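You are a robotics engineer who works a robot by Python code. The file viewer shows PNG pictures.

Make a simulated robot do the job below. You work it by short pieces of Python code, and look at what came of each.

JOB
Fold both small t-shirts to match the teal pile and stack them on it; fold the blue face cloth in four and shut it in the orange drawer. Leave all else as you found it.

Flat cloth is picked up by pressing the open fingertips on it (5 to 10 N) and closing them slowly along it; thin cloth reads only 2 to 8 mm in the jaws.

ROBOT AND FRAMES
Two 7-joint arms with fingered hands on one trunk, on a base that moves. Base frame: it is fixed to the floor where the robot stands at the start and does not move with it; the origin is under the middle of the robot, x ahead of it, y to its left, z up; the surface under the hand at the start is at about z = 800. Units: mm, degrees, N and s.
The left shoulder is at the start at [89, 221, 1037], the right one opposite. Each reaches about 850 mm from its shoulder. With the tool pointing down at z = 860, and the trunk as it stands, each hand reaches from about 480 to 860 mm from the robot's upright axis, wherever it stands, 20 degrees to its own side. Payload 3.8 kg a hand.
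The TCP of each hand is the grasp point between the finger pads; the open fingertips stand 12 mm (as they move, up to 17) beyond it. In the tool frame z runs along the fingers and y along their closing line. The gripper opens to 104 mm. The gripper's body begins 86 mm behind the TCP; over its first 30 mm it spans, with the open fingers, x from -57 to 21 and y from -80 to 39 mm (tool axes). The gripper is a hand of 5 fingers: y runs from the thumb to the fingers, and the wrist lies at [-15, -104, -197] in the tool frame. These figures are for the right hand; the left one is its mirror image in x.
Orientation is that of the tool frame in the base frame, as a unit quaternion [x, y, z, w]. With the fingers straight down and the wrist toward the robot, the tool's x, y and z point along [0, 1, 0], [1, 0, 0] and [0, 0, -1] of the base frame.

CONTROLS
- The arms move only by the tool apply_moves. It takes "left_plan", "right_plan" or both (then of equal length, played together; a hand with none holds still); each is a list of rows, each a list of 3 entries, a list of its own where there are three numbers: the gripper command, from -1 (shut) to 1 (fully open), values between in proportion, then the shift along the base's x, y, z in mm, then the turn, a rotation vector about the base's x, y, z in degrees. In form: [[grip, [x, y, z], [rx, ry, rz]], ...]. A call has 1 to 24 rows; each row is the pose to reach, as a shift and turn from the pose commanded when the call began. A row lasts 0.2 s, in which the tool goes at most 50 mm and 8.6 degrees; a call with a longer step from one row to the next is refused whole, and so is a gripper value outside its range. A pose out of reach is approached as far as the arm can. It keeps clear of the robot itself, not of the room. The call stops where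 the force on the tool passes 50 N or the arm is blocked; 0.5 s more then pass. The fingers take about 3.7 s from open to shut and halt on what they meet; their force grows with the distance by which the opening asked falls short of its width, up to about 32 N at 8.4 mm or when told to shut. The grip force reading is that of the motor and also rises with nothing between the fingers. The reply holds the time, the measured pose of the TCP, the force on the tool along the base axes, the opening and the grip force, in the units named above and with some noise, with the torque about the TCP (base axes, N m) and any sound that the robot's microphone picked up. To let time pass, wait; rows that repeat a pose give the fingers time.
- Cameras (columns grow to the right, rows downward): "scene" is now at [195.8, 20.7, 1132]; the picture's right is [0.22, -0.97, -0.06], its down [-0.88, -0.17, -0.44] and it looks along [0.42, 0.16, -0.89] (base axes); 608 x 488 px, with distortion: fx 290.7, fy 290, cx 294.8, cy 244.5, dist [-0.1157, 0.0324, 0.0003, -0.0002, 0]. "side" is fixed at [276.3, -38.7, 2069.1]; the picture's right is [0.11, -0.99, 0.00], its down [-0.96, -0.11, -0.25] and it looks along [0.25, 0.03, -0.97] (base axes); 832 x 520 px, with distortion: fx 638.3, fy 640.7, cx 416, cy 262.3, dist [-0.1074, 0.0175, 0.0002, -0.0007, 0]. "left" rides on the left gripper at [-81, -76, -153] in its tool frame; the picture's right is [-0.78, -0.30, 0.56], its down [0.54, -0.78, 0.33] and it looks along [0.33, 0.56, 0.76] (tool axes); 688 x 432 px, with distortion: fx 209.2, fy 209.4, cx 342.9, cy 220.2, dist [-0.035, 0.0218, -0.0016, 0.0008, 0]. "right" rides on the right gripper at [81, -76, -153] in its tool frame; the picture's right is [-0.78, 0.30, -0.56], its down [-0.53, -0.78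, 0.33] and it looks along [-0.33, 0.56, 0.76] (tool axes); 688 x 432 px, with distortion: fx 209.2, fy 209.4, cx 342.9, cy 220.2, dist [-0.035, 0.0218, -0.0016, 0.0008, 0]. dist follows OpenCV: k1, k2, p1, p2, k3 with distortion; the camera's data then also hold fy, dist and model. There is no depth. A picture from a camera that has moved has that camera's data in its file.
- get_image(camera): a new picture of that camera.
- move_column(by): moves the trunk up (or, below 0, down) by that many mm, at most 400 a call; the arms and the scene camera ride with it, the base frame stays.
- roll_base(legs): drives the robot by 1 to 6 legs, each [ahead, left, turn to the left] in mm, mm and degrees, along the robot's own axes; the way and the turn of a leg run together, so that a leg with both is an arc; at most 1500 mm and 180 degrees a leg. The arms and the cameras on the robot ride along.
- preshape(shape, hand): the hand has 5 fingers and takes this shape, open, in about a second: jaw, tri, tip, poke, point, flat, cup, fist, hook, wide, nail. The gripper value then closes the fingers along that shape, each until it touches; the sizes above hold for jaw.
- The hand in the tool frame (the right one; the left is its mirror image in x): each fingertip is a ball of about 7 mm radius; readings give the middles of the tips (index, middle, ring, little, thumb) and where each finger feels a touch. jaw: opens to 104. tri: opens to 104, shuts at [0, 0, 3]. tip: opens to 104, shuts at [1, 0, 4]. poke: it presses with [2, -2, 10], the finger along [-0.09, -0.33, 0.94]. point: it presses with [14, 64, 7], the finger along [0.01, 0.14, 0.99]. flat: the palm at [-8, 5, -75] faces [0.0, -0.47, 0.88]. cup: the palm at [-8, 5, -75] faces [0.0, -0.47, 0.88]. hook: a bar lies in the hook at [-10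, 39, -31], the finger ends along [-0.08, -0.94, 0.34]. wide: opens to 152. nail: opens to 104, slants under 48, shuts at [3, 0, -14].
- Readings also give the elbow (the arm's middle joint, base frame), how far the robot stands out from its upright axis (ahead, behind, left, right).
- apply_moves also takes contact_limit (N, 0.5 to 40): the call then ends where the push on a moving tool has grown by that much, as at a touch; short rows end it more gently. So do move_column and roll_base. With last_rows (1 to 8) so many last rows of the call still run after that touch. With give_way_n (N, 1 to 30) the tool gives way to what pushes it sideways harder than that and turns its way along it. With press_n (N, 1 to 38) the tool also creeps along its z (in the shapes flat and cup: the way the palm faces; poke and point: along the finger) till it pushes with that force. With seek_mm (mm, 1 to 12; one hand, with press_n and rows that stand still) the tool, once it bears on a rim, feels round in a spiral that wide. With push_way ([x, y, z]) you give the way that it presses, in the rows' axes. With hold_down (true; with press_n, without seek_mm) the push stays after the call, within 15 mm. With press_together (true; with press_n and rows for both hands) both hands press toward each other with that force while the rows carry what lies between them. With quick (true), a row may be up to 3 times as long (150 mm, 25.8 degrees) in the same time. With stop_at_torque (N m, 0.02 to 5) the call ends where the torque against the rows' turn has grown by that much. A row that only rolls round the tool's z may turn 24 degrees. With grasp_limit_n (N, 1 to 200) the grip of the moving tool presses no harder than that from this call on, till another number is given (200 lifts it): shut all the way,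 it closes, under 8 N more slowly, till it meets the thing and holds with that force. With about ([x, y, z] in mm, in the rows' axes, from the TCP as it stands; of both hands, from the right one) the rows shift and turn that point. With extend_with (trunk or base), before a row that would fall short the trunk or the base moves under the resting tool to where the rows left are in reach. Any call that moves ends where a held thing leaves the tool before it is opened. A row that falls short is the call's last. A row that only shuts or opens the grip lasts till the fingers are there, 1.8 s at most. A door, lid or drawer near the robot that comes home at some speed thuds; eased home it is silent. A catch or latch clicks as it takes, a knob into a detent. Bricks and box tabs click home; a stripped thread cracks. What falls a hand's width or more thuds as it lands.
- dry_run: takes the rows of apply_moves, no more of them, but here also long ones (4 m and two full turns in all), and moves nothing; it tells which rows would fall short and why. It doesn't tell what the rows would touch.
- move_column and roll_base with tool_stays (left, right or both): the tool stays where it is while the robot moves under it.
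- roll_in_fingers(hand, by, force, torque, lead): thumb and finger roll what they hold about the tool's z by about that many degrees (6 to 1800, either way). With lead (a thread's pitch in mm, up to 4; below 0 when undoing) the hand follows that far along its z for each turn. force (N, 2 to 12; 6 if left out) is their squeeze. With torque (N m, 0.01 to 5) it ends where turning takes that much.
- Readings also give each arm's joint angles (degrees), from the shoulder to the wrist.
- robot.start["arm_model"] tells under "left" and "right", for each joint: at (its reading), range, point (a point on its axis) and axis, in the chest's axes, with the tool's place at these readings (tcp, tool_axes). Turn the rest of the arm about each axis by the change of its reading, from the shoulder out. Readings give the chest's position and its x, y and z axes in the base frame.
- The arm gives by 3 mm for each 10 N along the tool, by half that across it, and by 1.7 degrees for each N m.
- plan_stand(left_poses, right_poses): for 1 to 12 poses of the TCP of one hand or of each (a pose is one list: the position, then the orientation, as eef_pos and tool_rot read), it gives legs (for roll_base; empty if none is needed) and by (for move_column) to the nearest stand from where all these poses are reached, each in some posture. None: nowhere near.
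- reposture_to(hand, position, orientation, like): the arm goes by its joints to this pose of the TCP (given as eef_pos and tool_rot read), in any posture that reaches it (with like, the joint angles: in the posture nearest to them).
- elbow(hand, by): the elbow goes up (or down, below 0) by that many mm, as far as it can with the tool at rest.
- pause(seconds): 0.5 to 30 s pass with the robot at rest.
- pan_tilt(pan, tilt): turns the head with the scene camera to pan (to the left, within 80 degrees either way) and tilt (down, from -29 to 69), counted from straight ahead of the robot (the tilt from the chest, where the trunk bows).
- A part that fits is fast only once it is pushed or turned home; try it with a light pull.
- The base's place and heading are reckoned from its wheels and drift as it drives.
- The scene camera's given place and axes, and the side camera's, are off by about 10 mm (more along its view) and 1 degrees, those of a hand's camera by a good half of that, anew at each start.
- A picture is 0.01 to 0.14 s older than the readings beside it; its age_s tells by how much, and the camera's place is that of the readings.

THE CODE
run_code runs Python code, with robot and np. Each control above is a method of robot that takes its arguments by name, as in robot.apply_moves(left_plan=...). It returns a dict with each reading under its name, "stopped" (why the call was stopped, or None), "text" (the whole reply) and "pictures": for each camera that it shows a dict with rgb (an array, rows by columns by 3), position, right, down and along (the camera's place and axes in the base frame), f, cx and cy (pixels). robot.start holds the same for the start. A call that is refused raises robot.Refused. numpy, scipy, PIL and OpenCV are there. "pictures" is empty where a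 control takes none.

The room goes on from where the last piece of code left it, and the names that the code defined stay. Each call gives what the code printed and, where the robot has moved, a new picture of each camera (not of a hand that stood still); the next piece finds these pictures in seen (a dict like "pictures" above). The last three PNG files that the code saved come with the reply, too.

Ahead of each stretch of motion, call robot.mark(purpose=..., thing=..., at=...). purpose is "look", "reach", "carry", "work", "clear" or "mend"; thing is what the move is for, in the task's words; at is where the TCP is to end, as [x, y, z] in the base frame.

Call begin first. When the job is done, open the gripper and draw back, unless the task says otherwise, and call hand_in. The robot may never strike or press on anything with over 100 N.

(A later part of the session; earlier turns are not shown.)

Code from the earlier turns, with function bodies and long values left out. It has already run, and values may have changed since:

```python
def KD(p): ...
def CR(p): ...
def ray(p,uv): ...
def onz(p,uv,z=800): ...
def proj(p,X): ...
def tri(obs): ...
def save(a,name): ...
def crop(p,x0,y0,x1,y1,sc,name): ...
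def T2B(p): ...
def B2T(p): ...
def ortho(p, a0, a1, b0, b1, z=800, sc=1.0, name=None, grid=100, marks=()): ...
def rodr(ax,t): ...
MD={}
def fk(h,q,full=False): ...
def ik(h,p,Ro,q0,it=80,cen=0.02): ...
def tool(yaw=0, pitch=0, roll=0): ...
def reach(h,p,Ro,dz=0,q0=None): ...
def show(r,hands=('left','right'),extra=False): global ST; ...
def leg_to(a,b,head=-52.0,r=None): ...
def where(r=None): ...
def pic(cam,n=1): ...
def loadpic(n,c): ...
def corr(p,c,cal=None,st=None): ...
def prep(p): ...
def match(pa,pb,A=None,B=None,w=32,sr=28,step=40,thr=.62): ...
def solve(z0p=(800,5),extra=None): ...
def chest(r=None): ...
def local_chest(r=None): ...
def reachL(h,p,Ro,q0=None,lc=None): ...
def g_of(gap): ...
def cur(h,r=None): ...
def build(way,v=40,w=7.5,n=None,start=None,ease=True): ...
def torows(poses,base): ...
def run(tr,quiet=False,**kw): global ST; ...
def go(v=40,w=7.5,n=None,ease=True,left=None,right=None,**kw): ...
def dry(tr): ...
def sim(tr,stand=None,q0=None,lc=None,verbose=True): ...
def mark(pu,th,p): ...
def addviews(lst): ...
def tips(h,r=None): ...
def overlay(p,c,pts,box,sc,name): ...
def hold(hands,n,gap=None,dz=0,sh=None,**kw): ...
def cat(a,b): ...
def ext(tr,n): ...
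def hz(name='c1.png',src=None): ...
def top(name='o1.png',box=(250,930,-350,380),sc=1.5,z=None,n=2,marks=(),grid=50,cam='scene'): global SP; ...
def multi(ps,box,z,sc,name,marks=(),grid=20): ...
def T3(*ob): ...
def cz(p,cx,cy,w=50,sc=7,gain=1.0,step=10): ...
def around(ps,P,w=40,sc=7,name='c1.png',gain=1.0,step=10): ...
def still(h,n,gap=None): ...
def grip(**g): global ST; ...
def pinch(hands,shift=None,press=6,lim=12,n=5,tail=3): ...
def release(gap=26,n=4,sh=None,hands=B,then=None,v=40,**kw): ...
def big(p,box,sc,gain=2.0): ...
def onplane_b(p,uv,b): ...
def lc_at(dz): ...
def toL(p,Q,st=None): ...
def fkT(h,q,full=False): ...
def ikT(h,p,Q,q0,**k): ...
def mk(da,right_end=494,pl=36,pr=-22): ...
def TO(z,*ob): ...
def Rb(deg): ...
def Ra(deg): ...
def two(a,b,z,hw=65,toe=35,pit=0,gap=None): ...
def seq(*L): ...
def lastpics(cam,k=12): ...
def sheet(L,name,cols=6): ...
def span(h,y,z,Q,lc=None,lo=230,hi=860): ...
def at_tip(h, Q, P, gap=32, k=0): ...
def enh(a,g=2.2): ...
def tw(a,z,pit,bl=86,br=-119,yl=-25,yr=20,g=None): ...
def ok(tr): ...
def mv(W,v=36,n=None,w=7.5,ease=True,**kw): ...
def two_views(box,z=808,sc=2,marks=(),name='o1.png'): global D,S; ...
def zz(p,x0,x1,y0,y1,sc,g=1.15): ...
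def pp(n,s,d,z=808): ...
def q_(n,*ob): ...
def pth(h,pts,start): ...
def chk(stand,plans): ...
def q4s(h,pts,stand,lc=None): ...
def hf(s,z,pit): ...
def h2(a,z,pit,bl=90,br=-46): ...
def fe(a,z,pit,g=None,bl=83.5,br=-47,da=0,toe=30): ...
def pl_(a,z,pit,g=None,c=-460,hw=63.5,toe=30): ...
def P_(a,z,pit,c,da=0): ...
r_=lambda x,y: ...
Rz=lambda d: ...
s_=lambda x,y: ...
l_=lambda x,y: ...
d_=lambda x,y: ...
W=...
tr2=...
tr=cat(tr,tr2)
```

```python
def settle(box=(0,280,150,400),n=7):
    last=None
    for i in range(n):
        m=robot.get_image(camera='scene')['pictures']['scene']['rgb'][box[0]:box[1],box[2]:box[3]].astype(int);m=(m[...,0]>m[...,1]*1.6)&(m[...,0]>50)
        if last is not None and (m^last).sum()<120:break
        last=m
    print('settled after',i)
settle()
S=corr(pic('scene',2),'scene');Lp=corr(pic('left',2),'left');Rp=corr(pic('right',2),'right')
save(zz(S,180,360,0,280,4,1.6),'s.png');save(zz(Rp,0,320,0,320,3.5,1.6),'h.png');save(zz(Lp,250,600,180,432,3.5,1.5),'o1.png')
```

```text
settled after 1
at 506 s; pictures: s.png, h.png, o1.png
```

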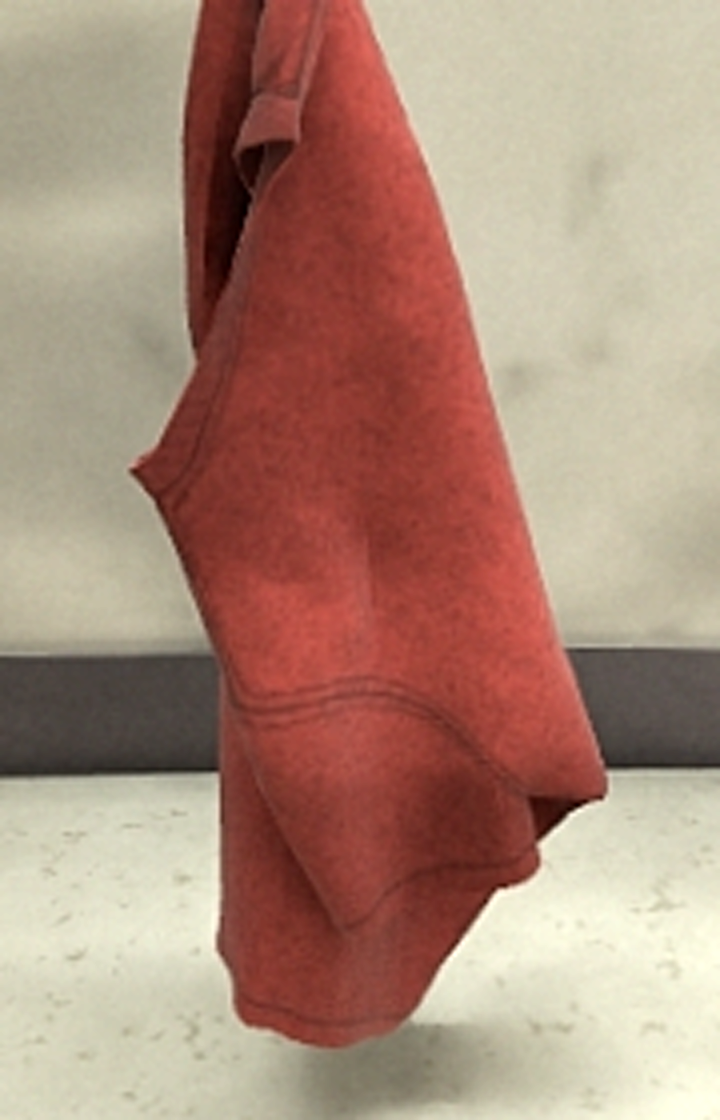

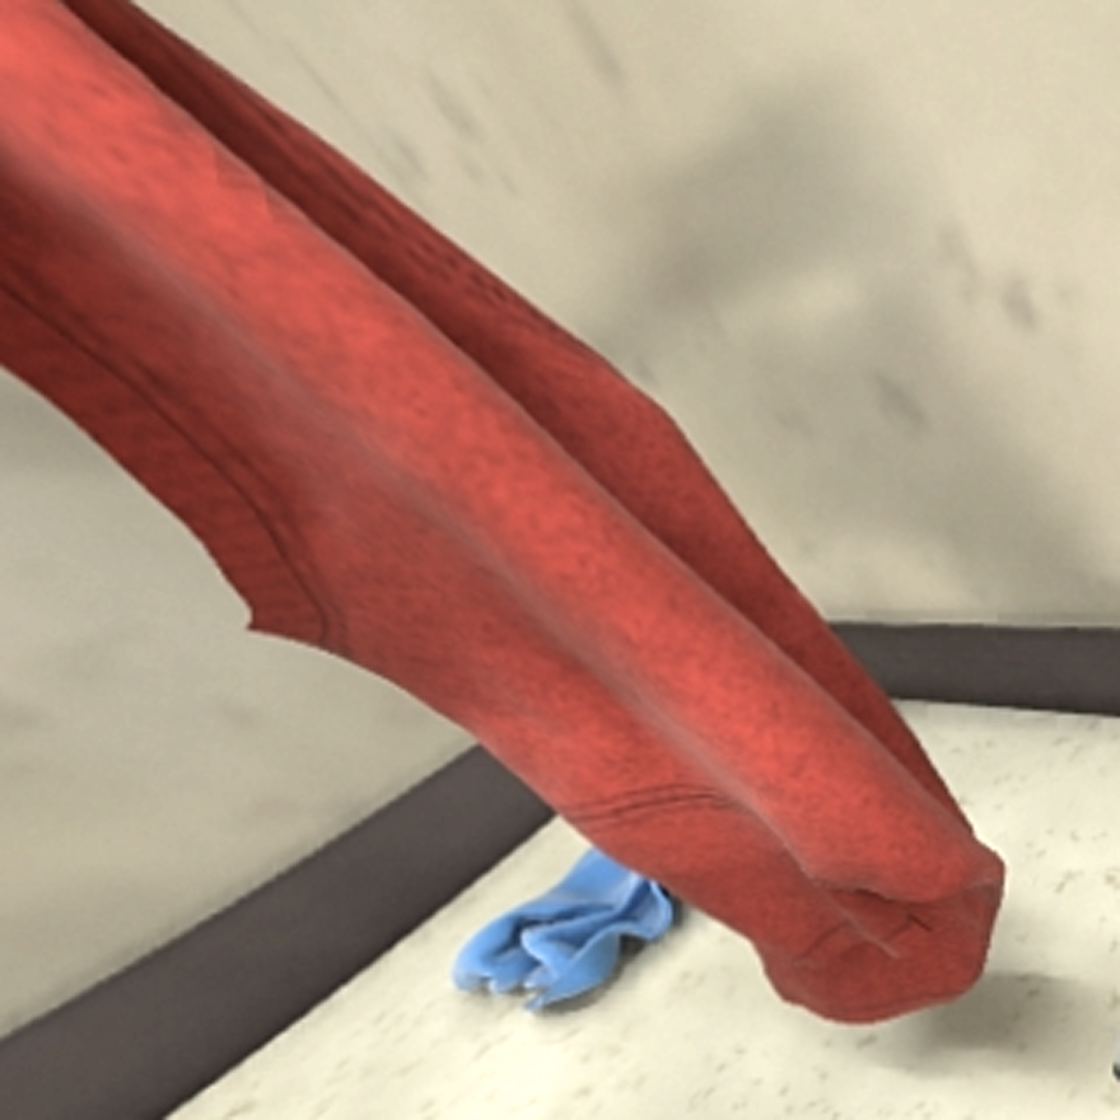

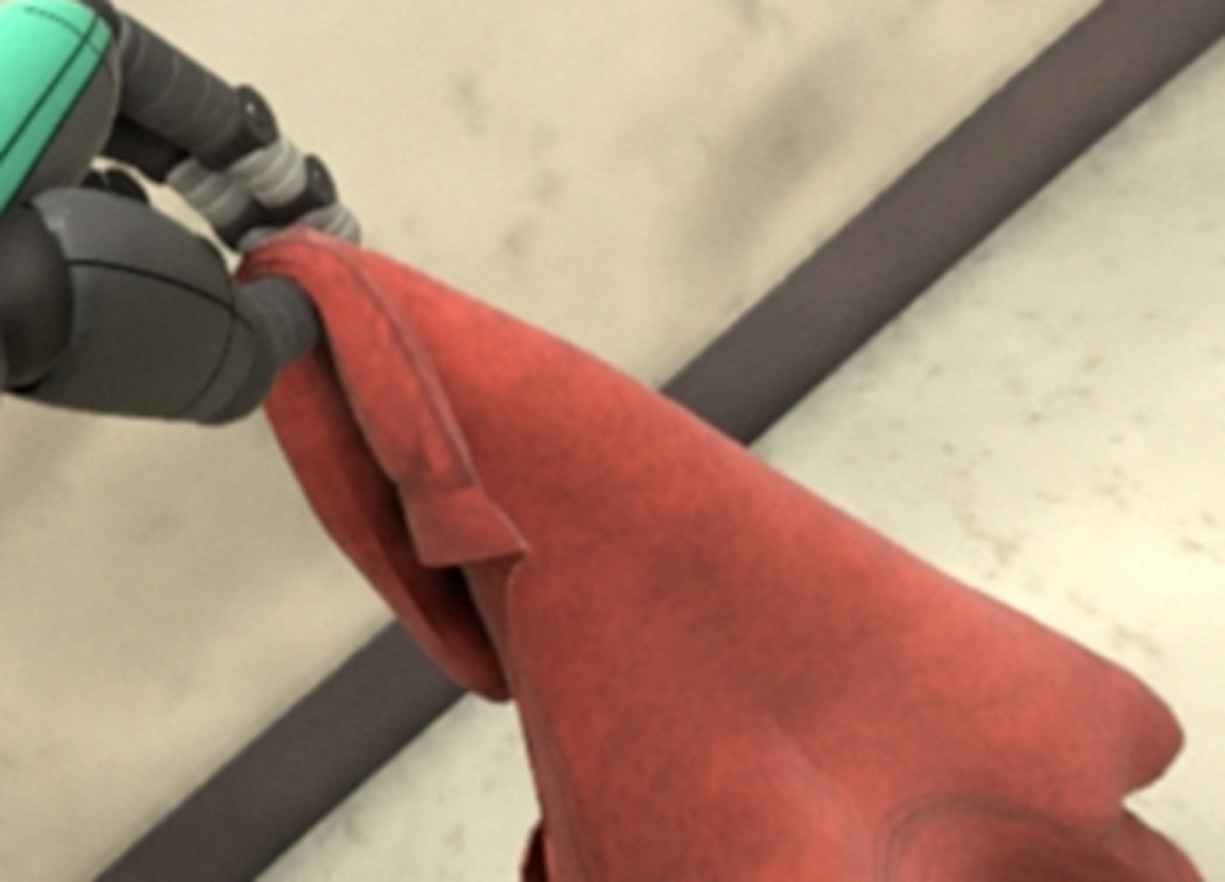

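```python
s_=lambda x,y:(S,(180+x/4-.38,y/4-.38));r_=lambda x,y:(Rp,(x/3.5-.36,y/3.5-.36));l_=lambda x,y:(Lp,(250+x/3.5-.36,180+y/3.5-.36))
ct=q_('collar tip B',s_(130,468),r_(249,628))
cb=q_('collar base B',s_(162,508),r_(333,652))
sh=q_('shoulder B',s_(232,703),r_(572,820))
sm=q_('seam mid',s_(350,692),r_(690,795))
q_('armpit',s_(528,797),r_(815,880))
q_('cuff top',s_(345,928),r_(805,965))
q_('bulge',s_(605,795),l_(1180,745))
q_('collar tip A',s_(298,143),l_(527,550))
e=(cb-sh)/np.linalg.norm(cb-sh);i_=sm-sh;i_-=e*(i_@e);i_/=np.linalg.norm(i_);print(e.round(2).tolist(),i_.round(2).tolist(),np.cross(e,i_).round(2).tolist())
```

```text
collar tip B [ 555.5  116.1 1164.5] [0.7, 0.7]
collar base B [ 562.4  109.7 1149.5] [1.8, 1.8]
shoulder B [ 566.9   95.4 1066.8] [3.3, 3.3]
seam mid [ 592.8   53.8 1059.6] [0.9, 0.9]
armpit [ 578.3  -15.4 1027.3] [6.3, 6.3]
cuff top [576.9  61.  947.2] [2.1, 2.1]
bulge [ 597.4  -51.3 1008.4] [1.1, 1.1]
collar tip A [ 558.8   54.5 1253.4] [0.4, 0.4]
[-0.05, 0.17, 0.98] [0.53, -0.83, 0.17] [0.84, 0.53, -0.05]
at 506 s; pictures: none, as the robot has not moved
```

```python
for p,Q in [([600,70,1290],tool(40,20)),([600,70,1290],tool(60,25)),([590,60,1290],tool(30,10)),([600,100,1290],tool(70,30)),([620,60,1290],tool(50,40))]:
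    tr=build(dict(left=[(p,Q,0)]),v=28,w=6.5);sim(tr);print(ok(tr))
for phi in (10,30,50):
    Q=Rz(phi-90)@Ra(80)@tool(0)
    tr=build(dict(right=[(np.array([560,50,1070])-Q[:,2]*90,Q,56),([560,50,1070],Q,44)]),v=28,w=6.5);print(phi);sim(tr);print(ok(tr))
```

```text
left bad [] of 12 elbow min 1241 margin 9 q [ 142.   10. -102.   72.   74. -106.   87.]
True
left bad [] of 15 elbow min 1240 margin 0 q [ 142.   -5. -112.   54.   77. -115.   93.]
True
left bad [] of 11 elbow min 1243 margin 12 q [ 140.   14.  -96.   71.   80. -103.   78.]
True
left bad [] of 16 elbow min 1239 margin 0 q [ 146.  -10. -128.   50.   87. -115.   96.]
True
left bad [] of 13 elbow min 1238 margin 4 q [ 140.   -1. -109.   68.   60. -111.   94.]
True
10
right bad [(5, 14), (6, 24), (7, 22), (8, 11)] of 19 elbow min 867 margin 0 q [ 30. -16. -52. 102. -71. -93. 136.]
right hand would fall short: row 6, 7, 8, 9, 10, 11, 12, 13, 14, 15, 16, 17 (row 6: joint 4 at its end (1 is at the shoulder); short by 22.0 mm and 6.0 degrees; another posture of the arm reaches the last pose; with extend_with the robot looks for a place from which the rows are in reach)
right fingertips at the last pose, as now bent (base frame): [[363.0, -441.0, 1076.0], [361.0, -439.0, 1059.0], [355.0, -435.0, 1043.0], [343.0, -426.0, 1030.0], [412.0, -384.0, 1070.0]]
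False
30
right bad [(5, 13), (6, 25), (7, 28), (8, 18), (9, 4)] of 16 elbow min 866 margin 0 q [ 24.  -6. -47. 117. -53. -76. 126.]
right hand would fall short: row 6, 7, 8, 9, 10, 11, 12, 13, 14 (row 6: joint 4 at its end (1 is at the shoulder); short by 21.0 mm and 6.0 degrees; another posture of the arm reaches the last pose; with extend_with the robot looks for a place from which the rows are in reach)
right fingertips at the last pose, as now bent (base frame): [[375.0, -446.0, 1076.0], [372.0, -445.0, 1059.0], [365.0, -443.0, 1043.0], [351.0, -439.0, 1030.0], [401.0, -376.0, 1070.0]]
False
50
right bad [(6, 7), (7, 6)] of 13 elbow min 867 margin 0 q [ 21.   2. -37. 125. -25. -61. 111.]
right hand would fall short: row 6, 7, 8, 9 (row 6: joint 4 at its end (1 is at the shoulder); short by 3.0 mm and 1.0 degrees; another posture of the arm reaches the last pose; with extend_with the robot looks for a place from which the rows are in reach)
right fingertips at the last pose, as now bent (base frame): [[387.0, -447.0, 1076.0], [385.0, -447.0, 1059.0], [378.0, -448.0, 1043.0], [363.0, -448.0, 1030.0], [388.0, -372.0, 1070.0]]
False
at 506 s; pictures: scene, side
```

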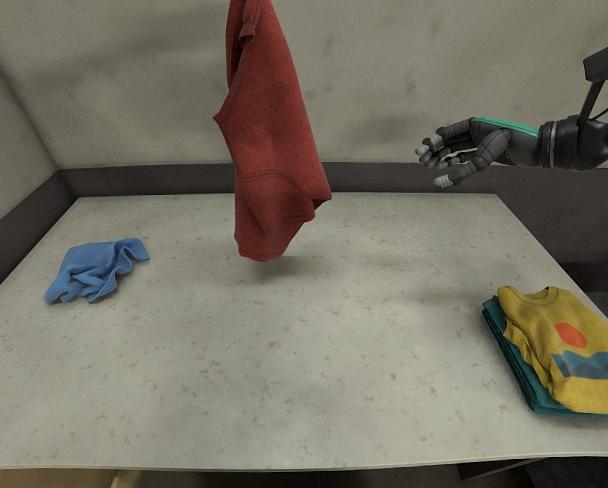

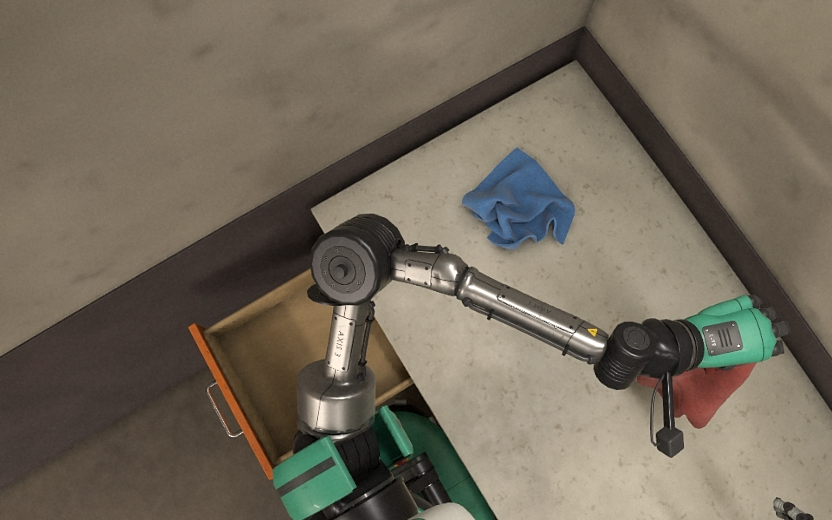

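```python
mark('work','red t-shirt',[650,70,1285])
tr=build(dict(left=[([650,70,1285],tool(36,16),0)]),v=28,w=5.5);sim(tr)
if ok(tr):
    r=run(tr);settle()
    S=corr(pic('scene',2),'scene');Lp=corr(pic('left',2),'left');Rp=corr(pic('right',2),'right')
    save(zz(S,180,360,0,280,4,1.6),'s.png');save(zz(Rp,0,320,0,320,3.5,1.6),'h.png');save(zz(Lp,250,600,180,432,3.5,1.5),'o1.png')
```

```text
left bad [] of 13 elbow min 1239 margin 14 q [ 134.    7.  -95.   58.   67. -101.   76.]
t 509.4 stopped None
left T [ 649.6   69.6 1284.8] y [0.78, 0.56, 0.28] z [0.22, 0.17, -0.96] F [ 0.5  0.2 -1.6] gap 3.1 gf 13.7 q [144.5, 4.1, -114.7, 58.6, 86.4, -91.8, 78.2] elb [ 288.2  216.4 1364.3]
  | left joints allow a turn about the tool's z of: [110.0, -30.0]
settled after 6
at 511 s; pictures: scene, left, side, s.png, h.png, o1.png
```

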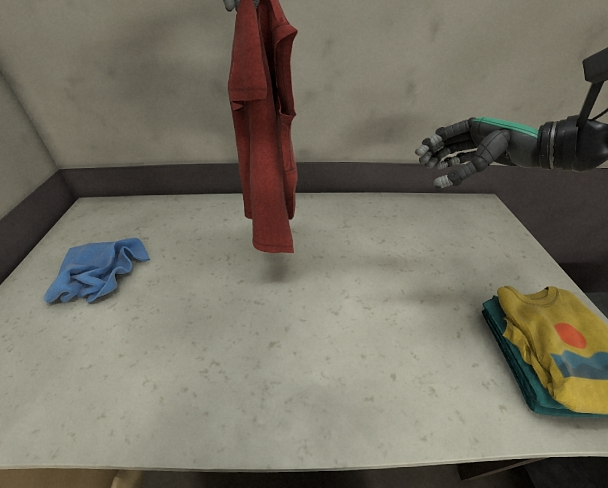

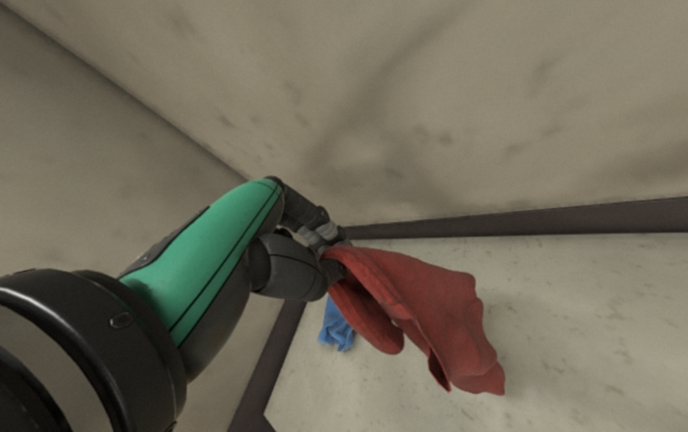

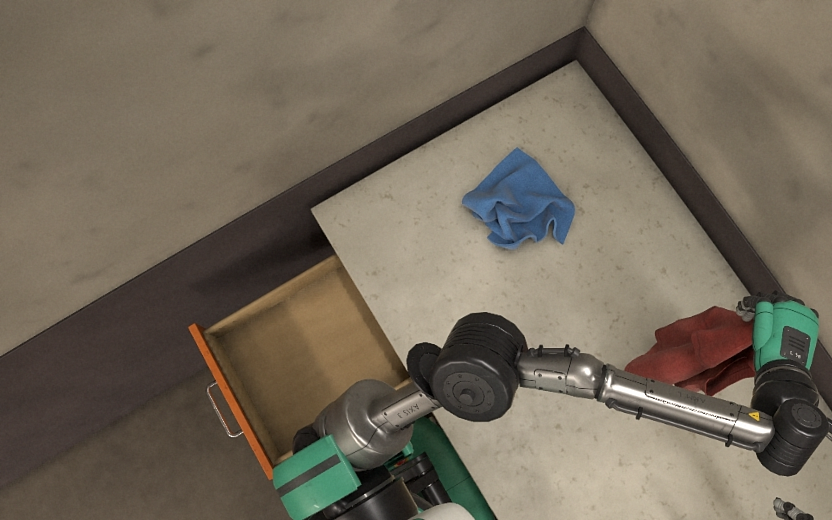

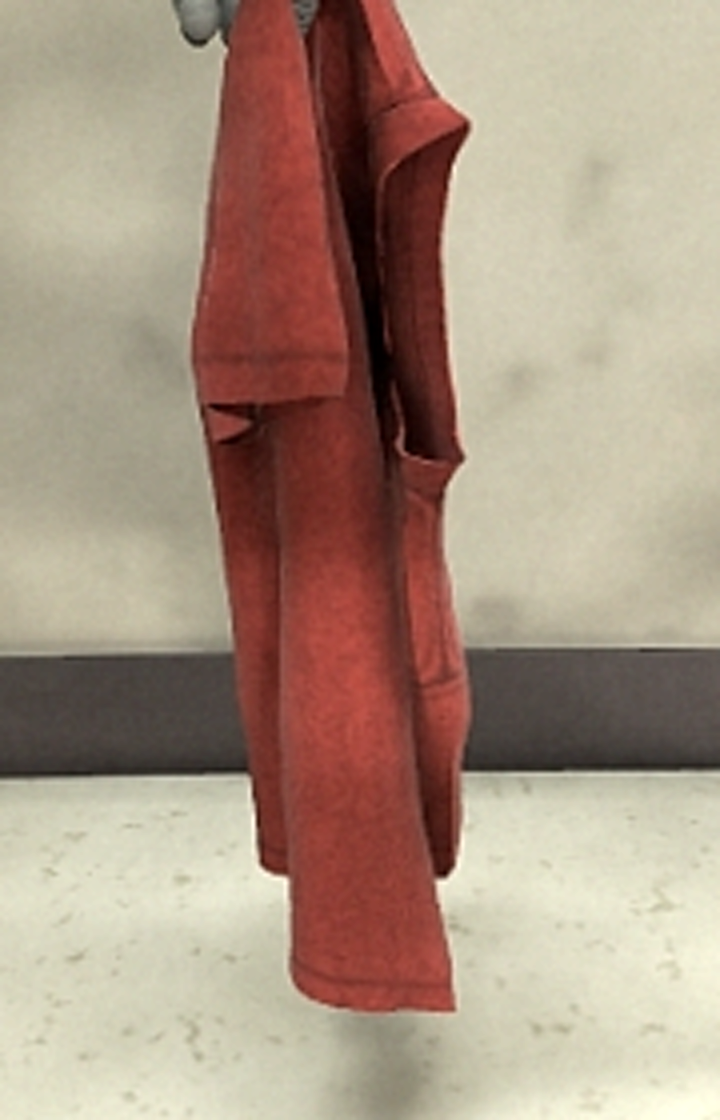

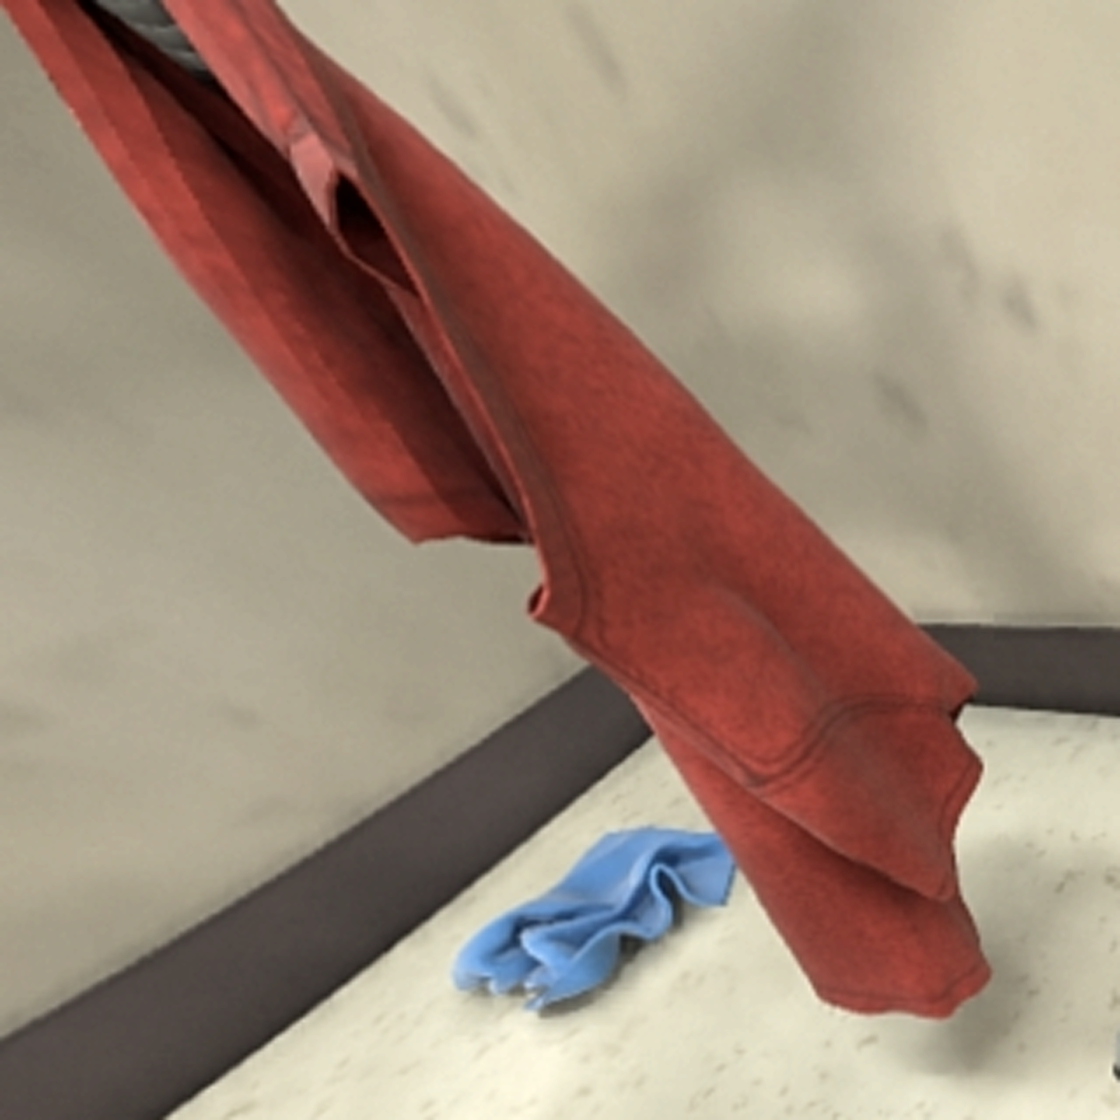

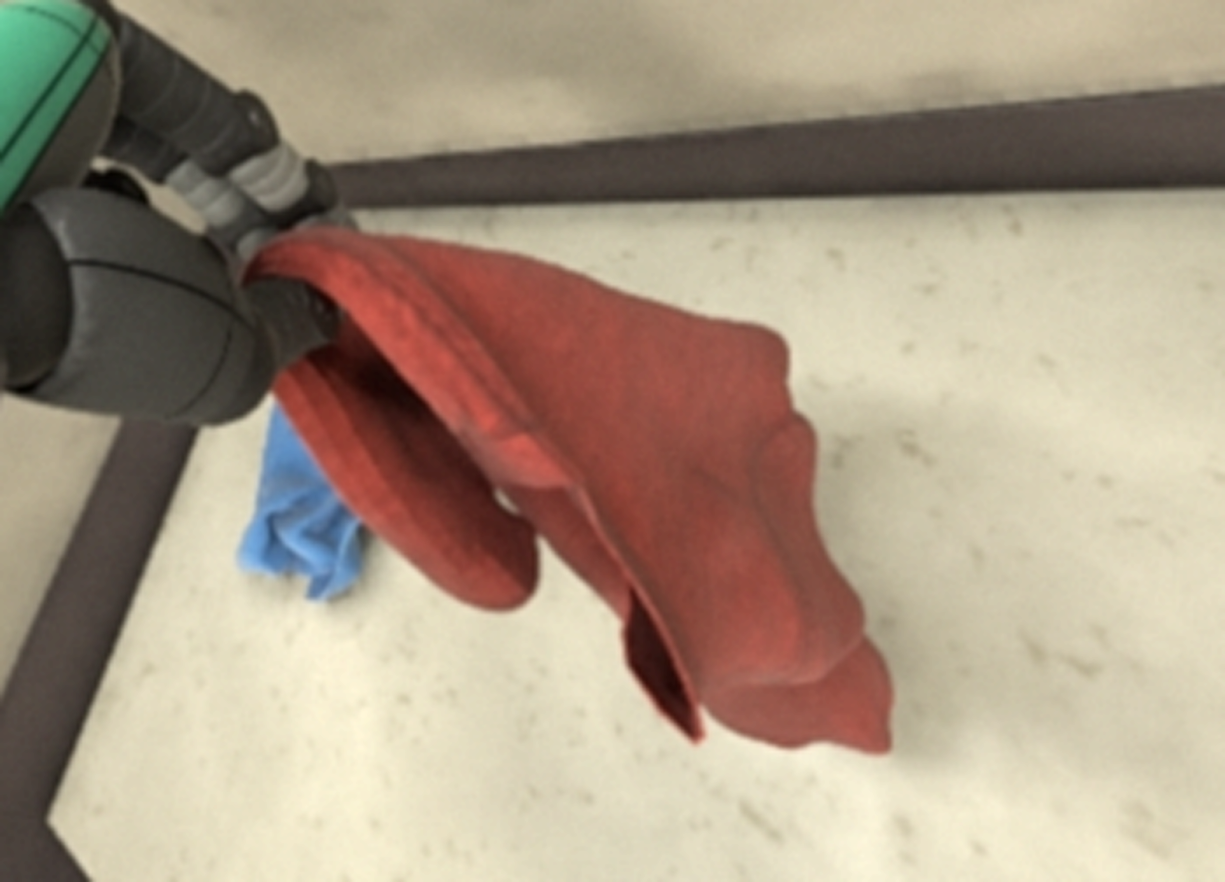

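```python
settle()
S=corr(pic('scene',2),'scene');Lp=corr(pic('left',2),'left');Rp=corr(pic('right',2),'right');D=corr(pic('side',1),'side')
save(zz(S,210,330,0,270,5,1.9),'s.png');save(zz(Rp,0,320,0,320,3.5,1.6),'h.png');save(zz(D,610,790,280,420,6,1.5),'o1.png')
```

```text
settled after 6
at 511 s; pictures: s.png, h.png, o1.png
```

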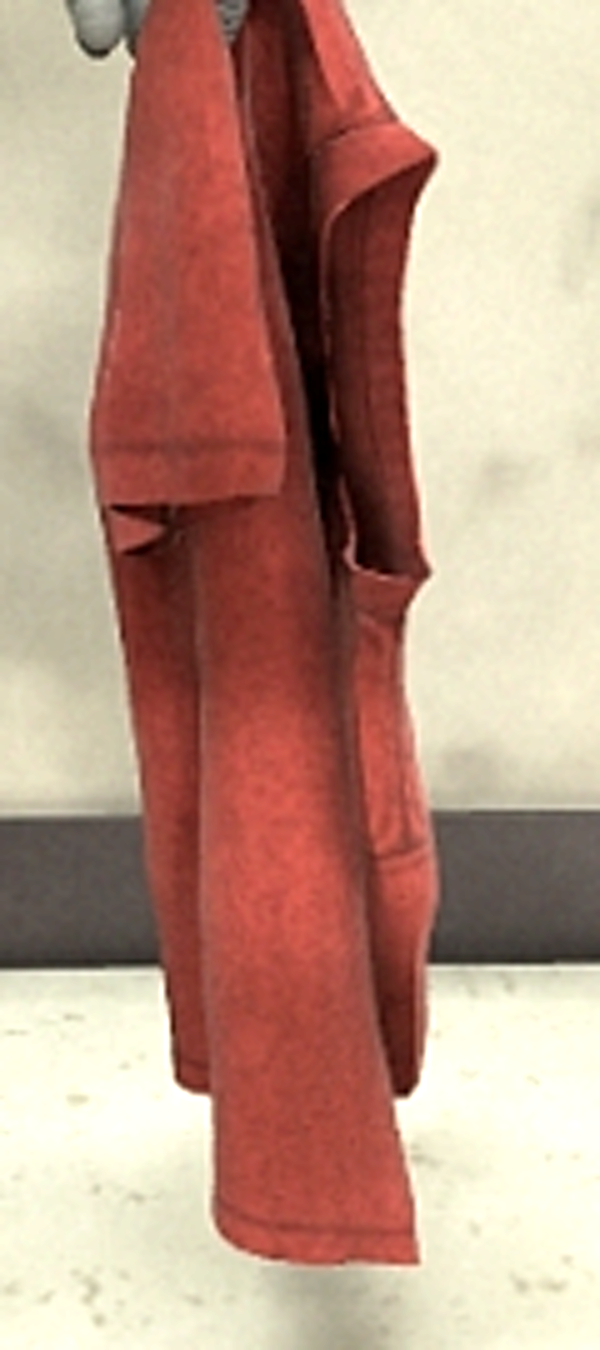

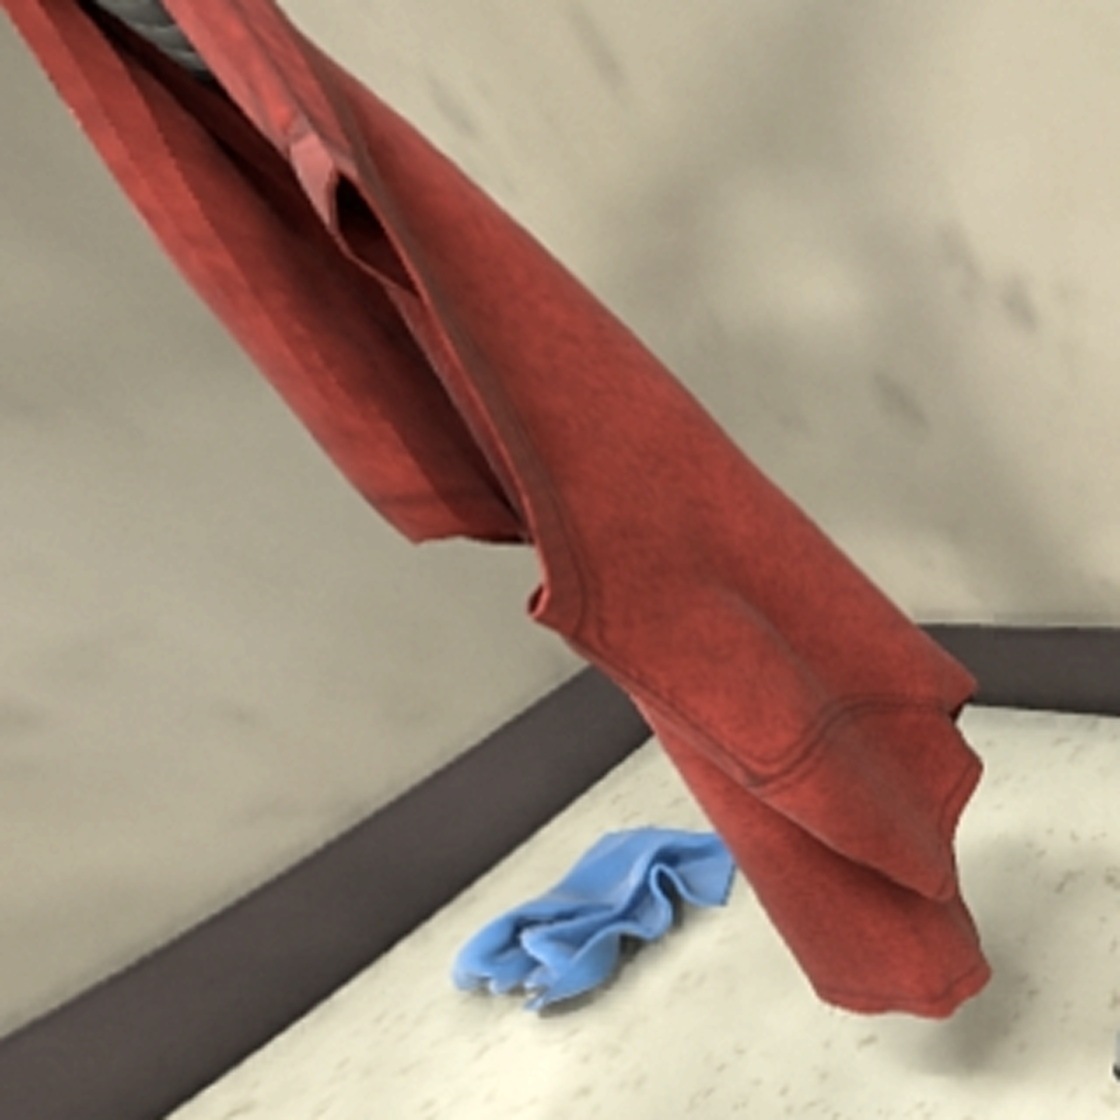

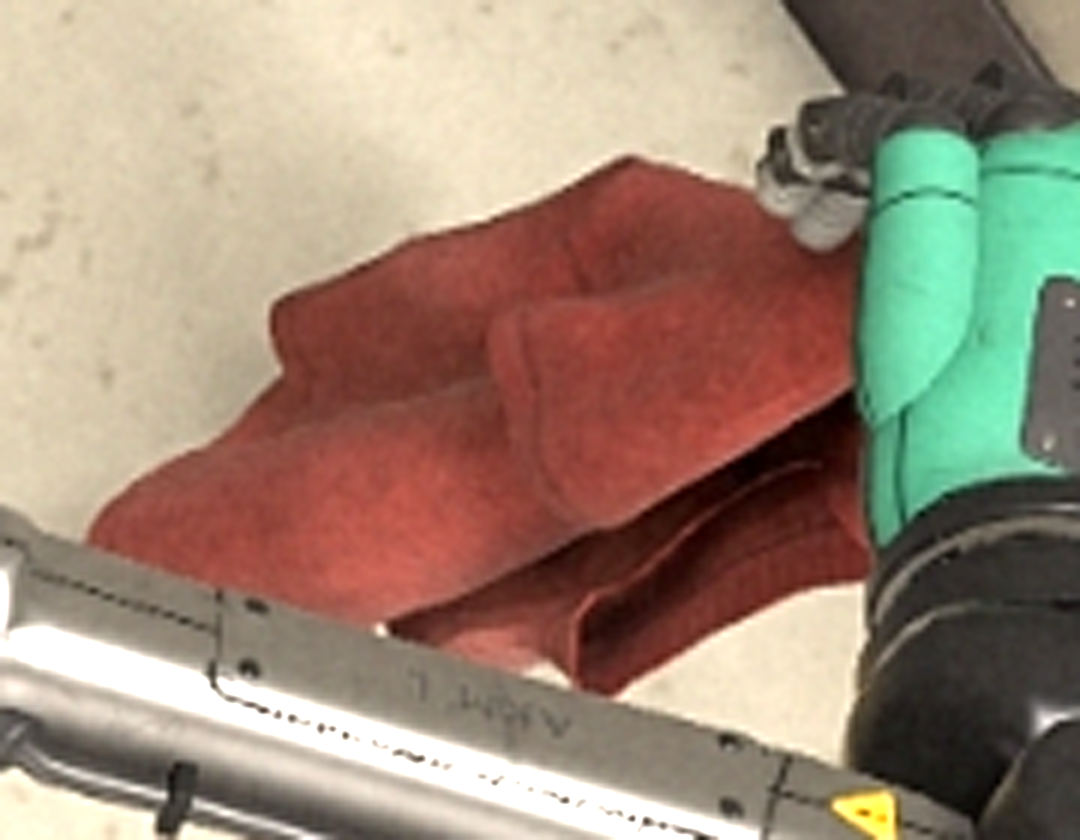

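```python
s_=lambda x,y:(S,(210+x/5-.4,y/5-.4));r_=lambda x,y:(Rp,(x/3.5-.36,y/3.5-.36))
ct=q_('collar tip B',s_(430,572),r_(545,622))
cb=q_('collar base B',s_(402,615),r_(585,645))
sh=q_('shoulder B',s_(412,850),r_(752,788))
sm=q_('seam mid',s_(435,850),r_(805,755))
q_('hem corner',s_(420,1262),r_(950,1015));q_('hem corner?',s_(420,1262),r_(990,975))
q_('hem near',s_(215,1230),r_(820,995))
q_('body edge',s_(345,700),r_(650,715))
q_('cuff A',s_(280,492),r_(415,543))
e=(cb-sh)/np.linalg.norm(cb-sh);print(e)
for phi,ro in ((20,80),(35,80),(45,70),(35,60)):
    Q=Rz(phi-90)@Ra(ro)@tool(0);P=sh+e*22+Q[:,2]*14
    tr=build(dict(right=[([560,-150,1085],Rz(-25)@Ra(62)@tool(0,5),44),(P-Q[:,2]*60,Q,40),(P,Q,36)]),v=28,w=6.5);print(phi,ro,P);sim(tr);print(ok(tr))
```

```text
collar tip B [ 583.7    8.5 1155.5] [1.6, 1.6]
collar base B [ 590.3   16.4 1141.4] [1.2, 1.2]
shoulder B [ 598.4   14.3 1063.7] [0.2, 0.2]
seam mid [ 620.1    8.2 1056.7] [4.6, 4.6]
hem corner [594.5  12.  881.6] [0.1, 0.1]
hem corner? [627.6  15.5 856.9] [6.6, 6.6]
hem near [579.3  87.6 906. ] [5.8, 5.8]
body edge [ 597.1   32.8 1108.7] [5.4, 5.4]
cuff A [ 586.5   48.8 1178.2] [0.5, 0.5]
[-0.1  0.   1. ]
20 80 [ 609.    19.6 1083.2]
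right bad [] of 17 elbow min 882 margin 5 q [ 33.  -8. -43. 108. -55. -81. 130.]
True
35 80 [ 607.4   22.8 1083.2]
right bad [] of 15 elbow min 881 margin 6 q [ 29.  -2. -38. 116. -39. -69. 121.]
True
45 70 [ 605.4   24.2 1080.8]
right bad [] of 14 elbow min 903 margin 8 q [ 35.   3. -36. 119. -18. -75. 108.]
True
35 60 [ 606.    21.9 1078.6]
right bad [] of 15 elbow min 919 margin 8 q [ 41.  -4. -38. 113. -27. -92. 105.]
True
at 511 s; pictures: scene, side
```

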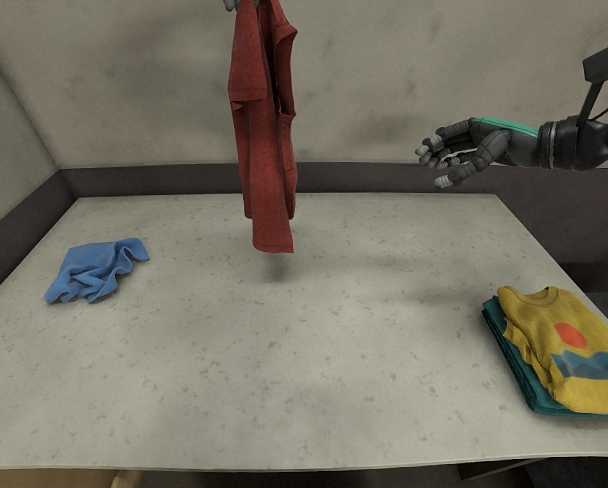

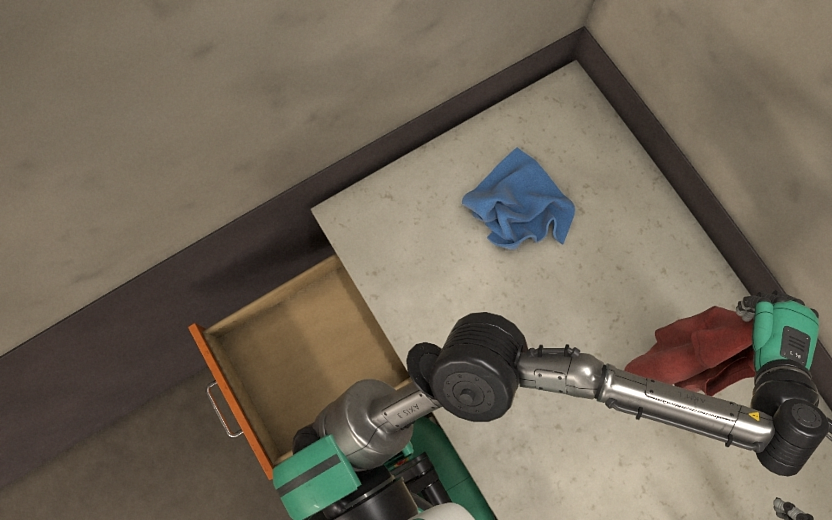

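```python
QR=Rz(22-90)@Ra(66)@tool(0)
Pth=np.array([566,20,1098.])
mark('reach','red t-shirt (other shoulder)',[612,14,1082])
W=dict(right=[([565,-120,1090],Rz(-28)@Ra(58)@tool(0,5),44),(at_tip('right',QR,Pth,30,4),QR,30)])
tr=build(W,v=28,w=7);sim(tr)
if ok(tr):
    r=run(tr);print(tips('right').round())
    S=corr(pic('scene',2),'scene');Rp0=Rp;Rp=corr(pic('right',2),'right')
    save(zz(S,210,330,0,270,4,1.9),'s.png');save(zz(Rp,180,440,130,390,4,1.7),'h.png')
```

```text
right bad [] of 12 elbow min 905 margin 9 q [ 36. -10. -41. 118. -47. -97. 110.]
t 514.3 stopped None
right T [ 571.8   -2.2 1099.7] y [0.37, -0.93, 0.0] z [0.85, 0.34, -0.41] F [ 0.1 -0.3  1.4] gap 28.6 gf 0.0 q [61.7, 12.2, -59.3, 117.9, -17.0, -113.1, 136.6] elb [ 324.5 -257.2 1000.1]
  | right joints allow a turn about the tool's z of: [30.0, -340.0]
[[ 585.  -19. 1103.]
 [ 580.  -24. 1088.]
 [ 571.  -28. 1075.]
 [ 555.  -35. 1066.]
 [ 567.   17. 1099.]]
at 515 s; pictures: scene, right, side, s.png, h.png
```

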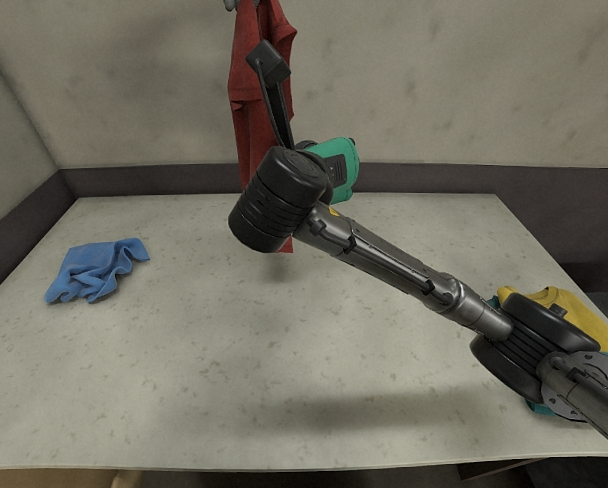

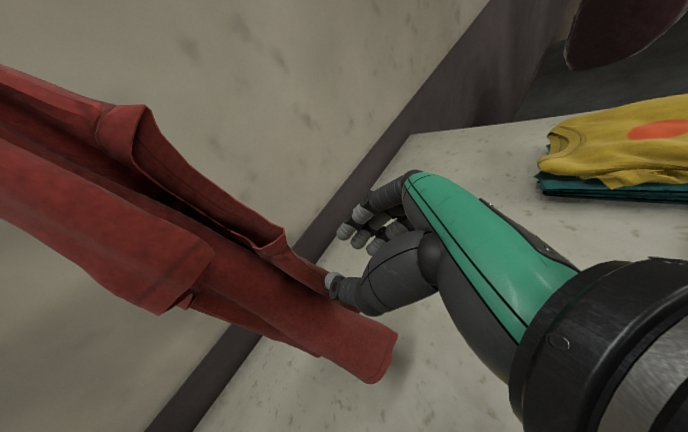

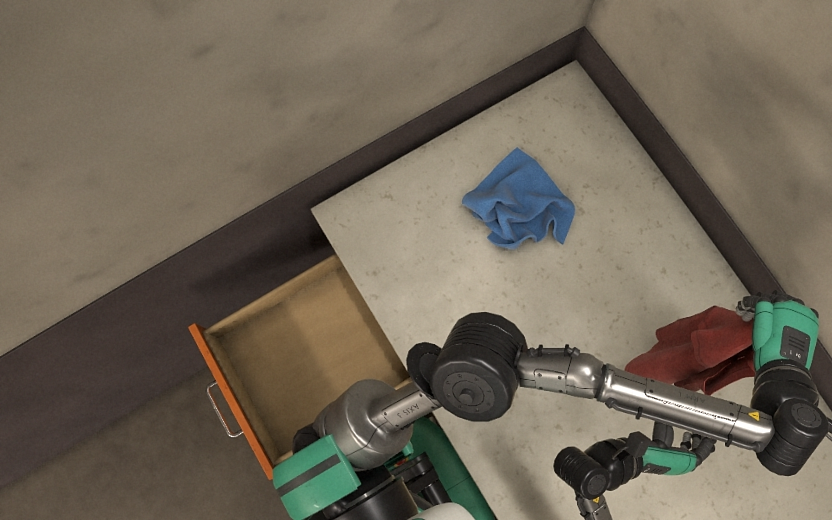

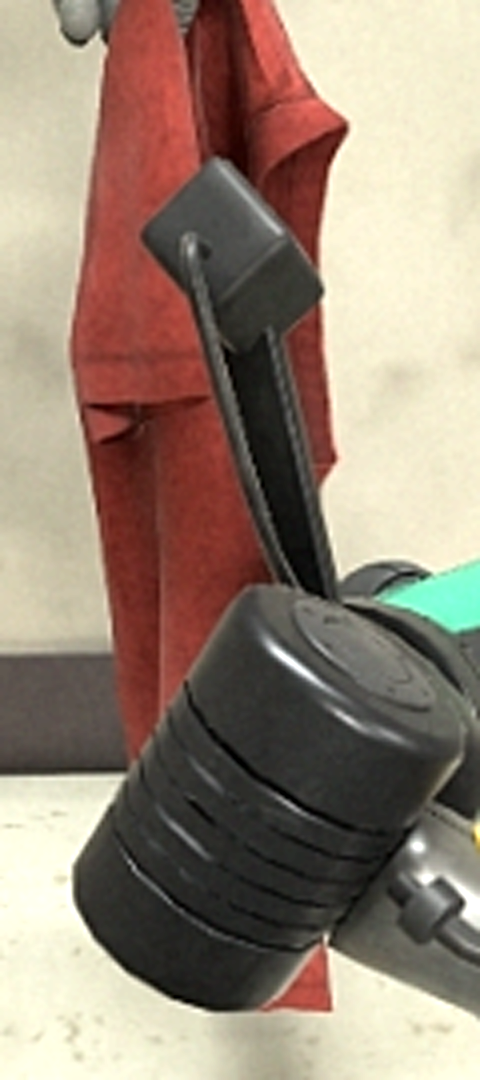

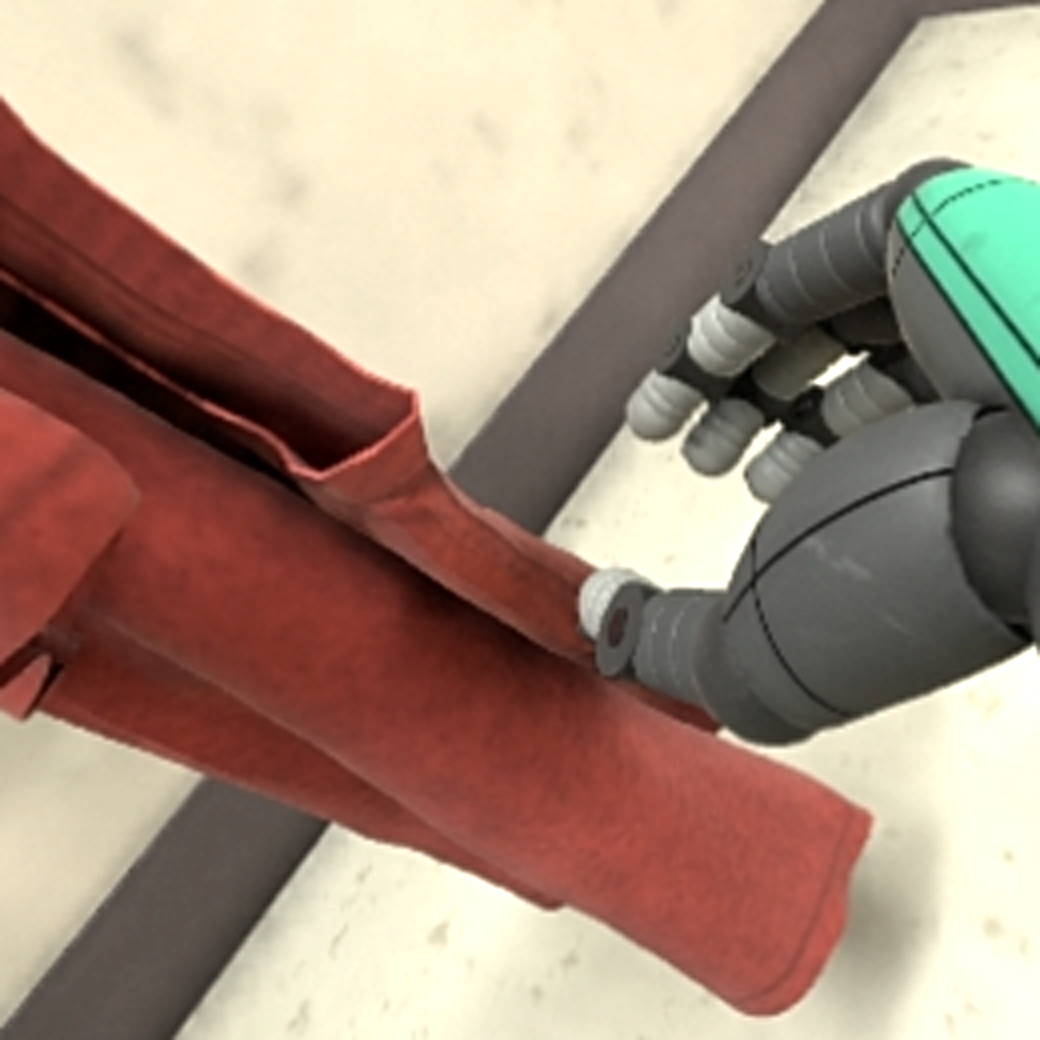

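```python
Q1=Rz(26-90)@Ra(68)@tool(0)
W=dict(right=[(at_tip('right',Q1,[583,27,1095],32,4),Q1,32),(at_tip('right',Q1,[598,37,1090],34,4),Q1,34),(at_tip('right',Q1,[613,38,1086],34,4),Q1,34)])
r=mv(W,v=11);print(tips('right').round())
Rp=corr(pic('right',1),'right');Lp=corr(pic('left',1),'left');save(np.hstack([zz(Rp,200,440,130,390,3.5,1.7),zz(Lp,330,570,172,432,3.5,1.5)]),'h.png')
```

```text
t 516.6 stopped None
right T [ 620.9   14.5 1087. ] y [0.44, -0.9, 0.0] z [0.83, 0.41, -0.37] F [0.1 0.  1.2] gap 33.6 gf 0.2 q [61.8, 12.6, -58.9, 109.4, -15.4, -100.0, 139.1] elb [ 324.4 -258.7 1001.1]
  | right joints allow a turn about the tool's z of: [70.0, -360.0]
[[ 637.   -4. 1092.]
 [ 631.   -7. 1075.]
 [ 623.  -13. 1061.]
 [ 608.  -21. 1052.]
 [ 613.   38. 1085.]]
at 518 s; pictures: scene, right, side, h.png
```

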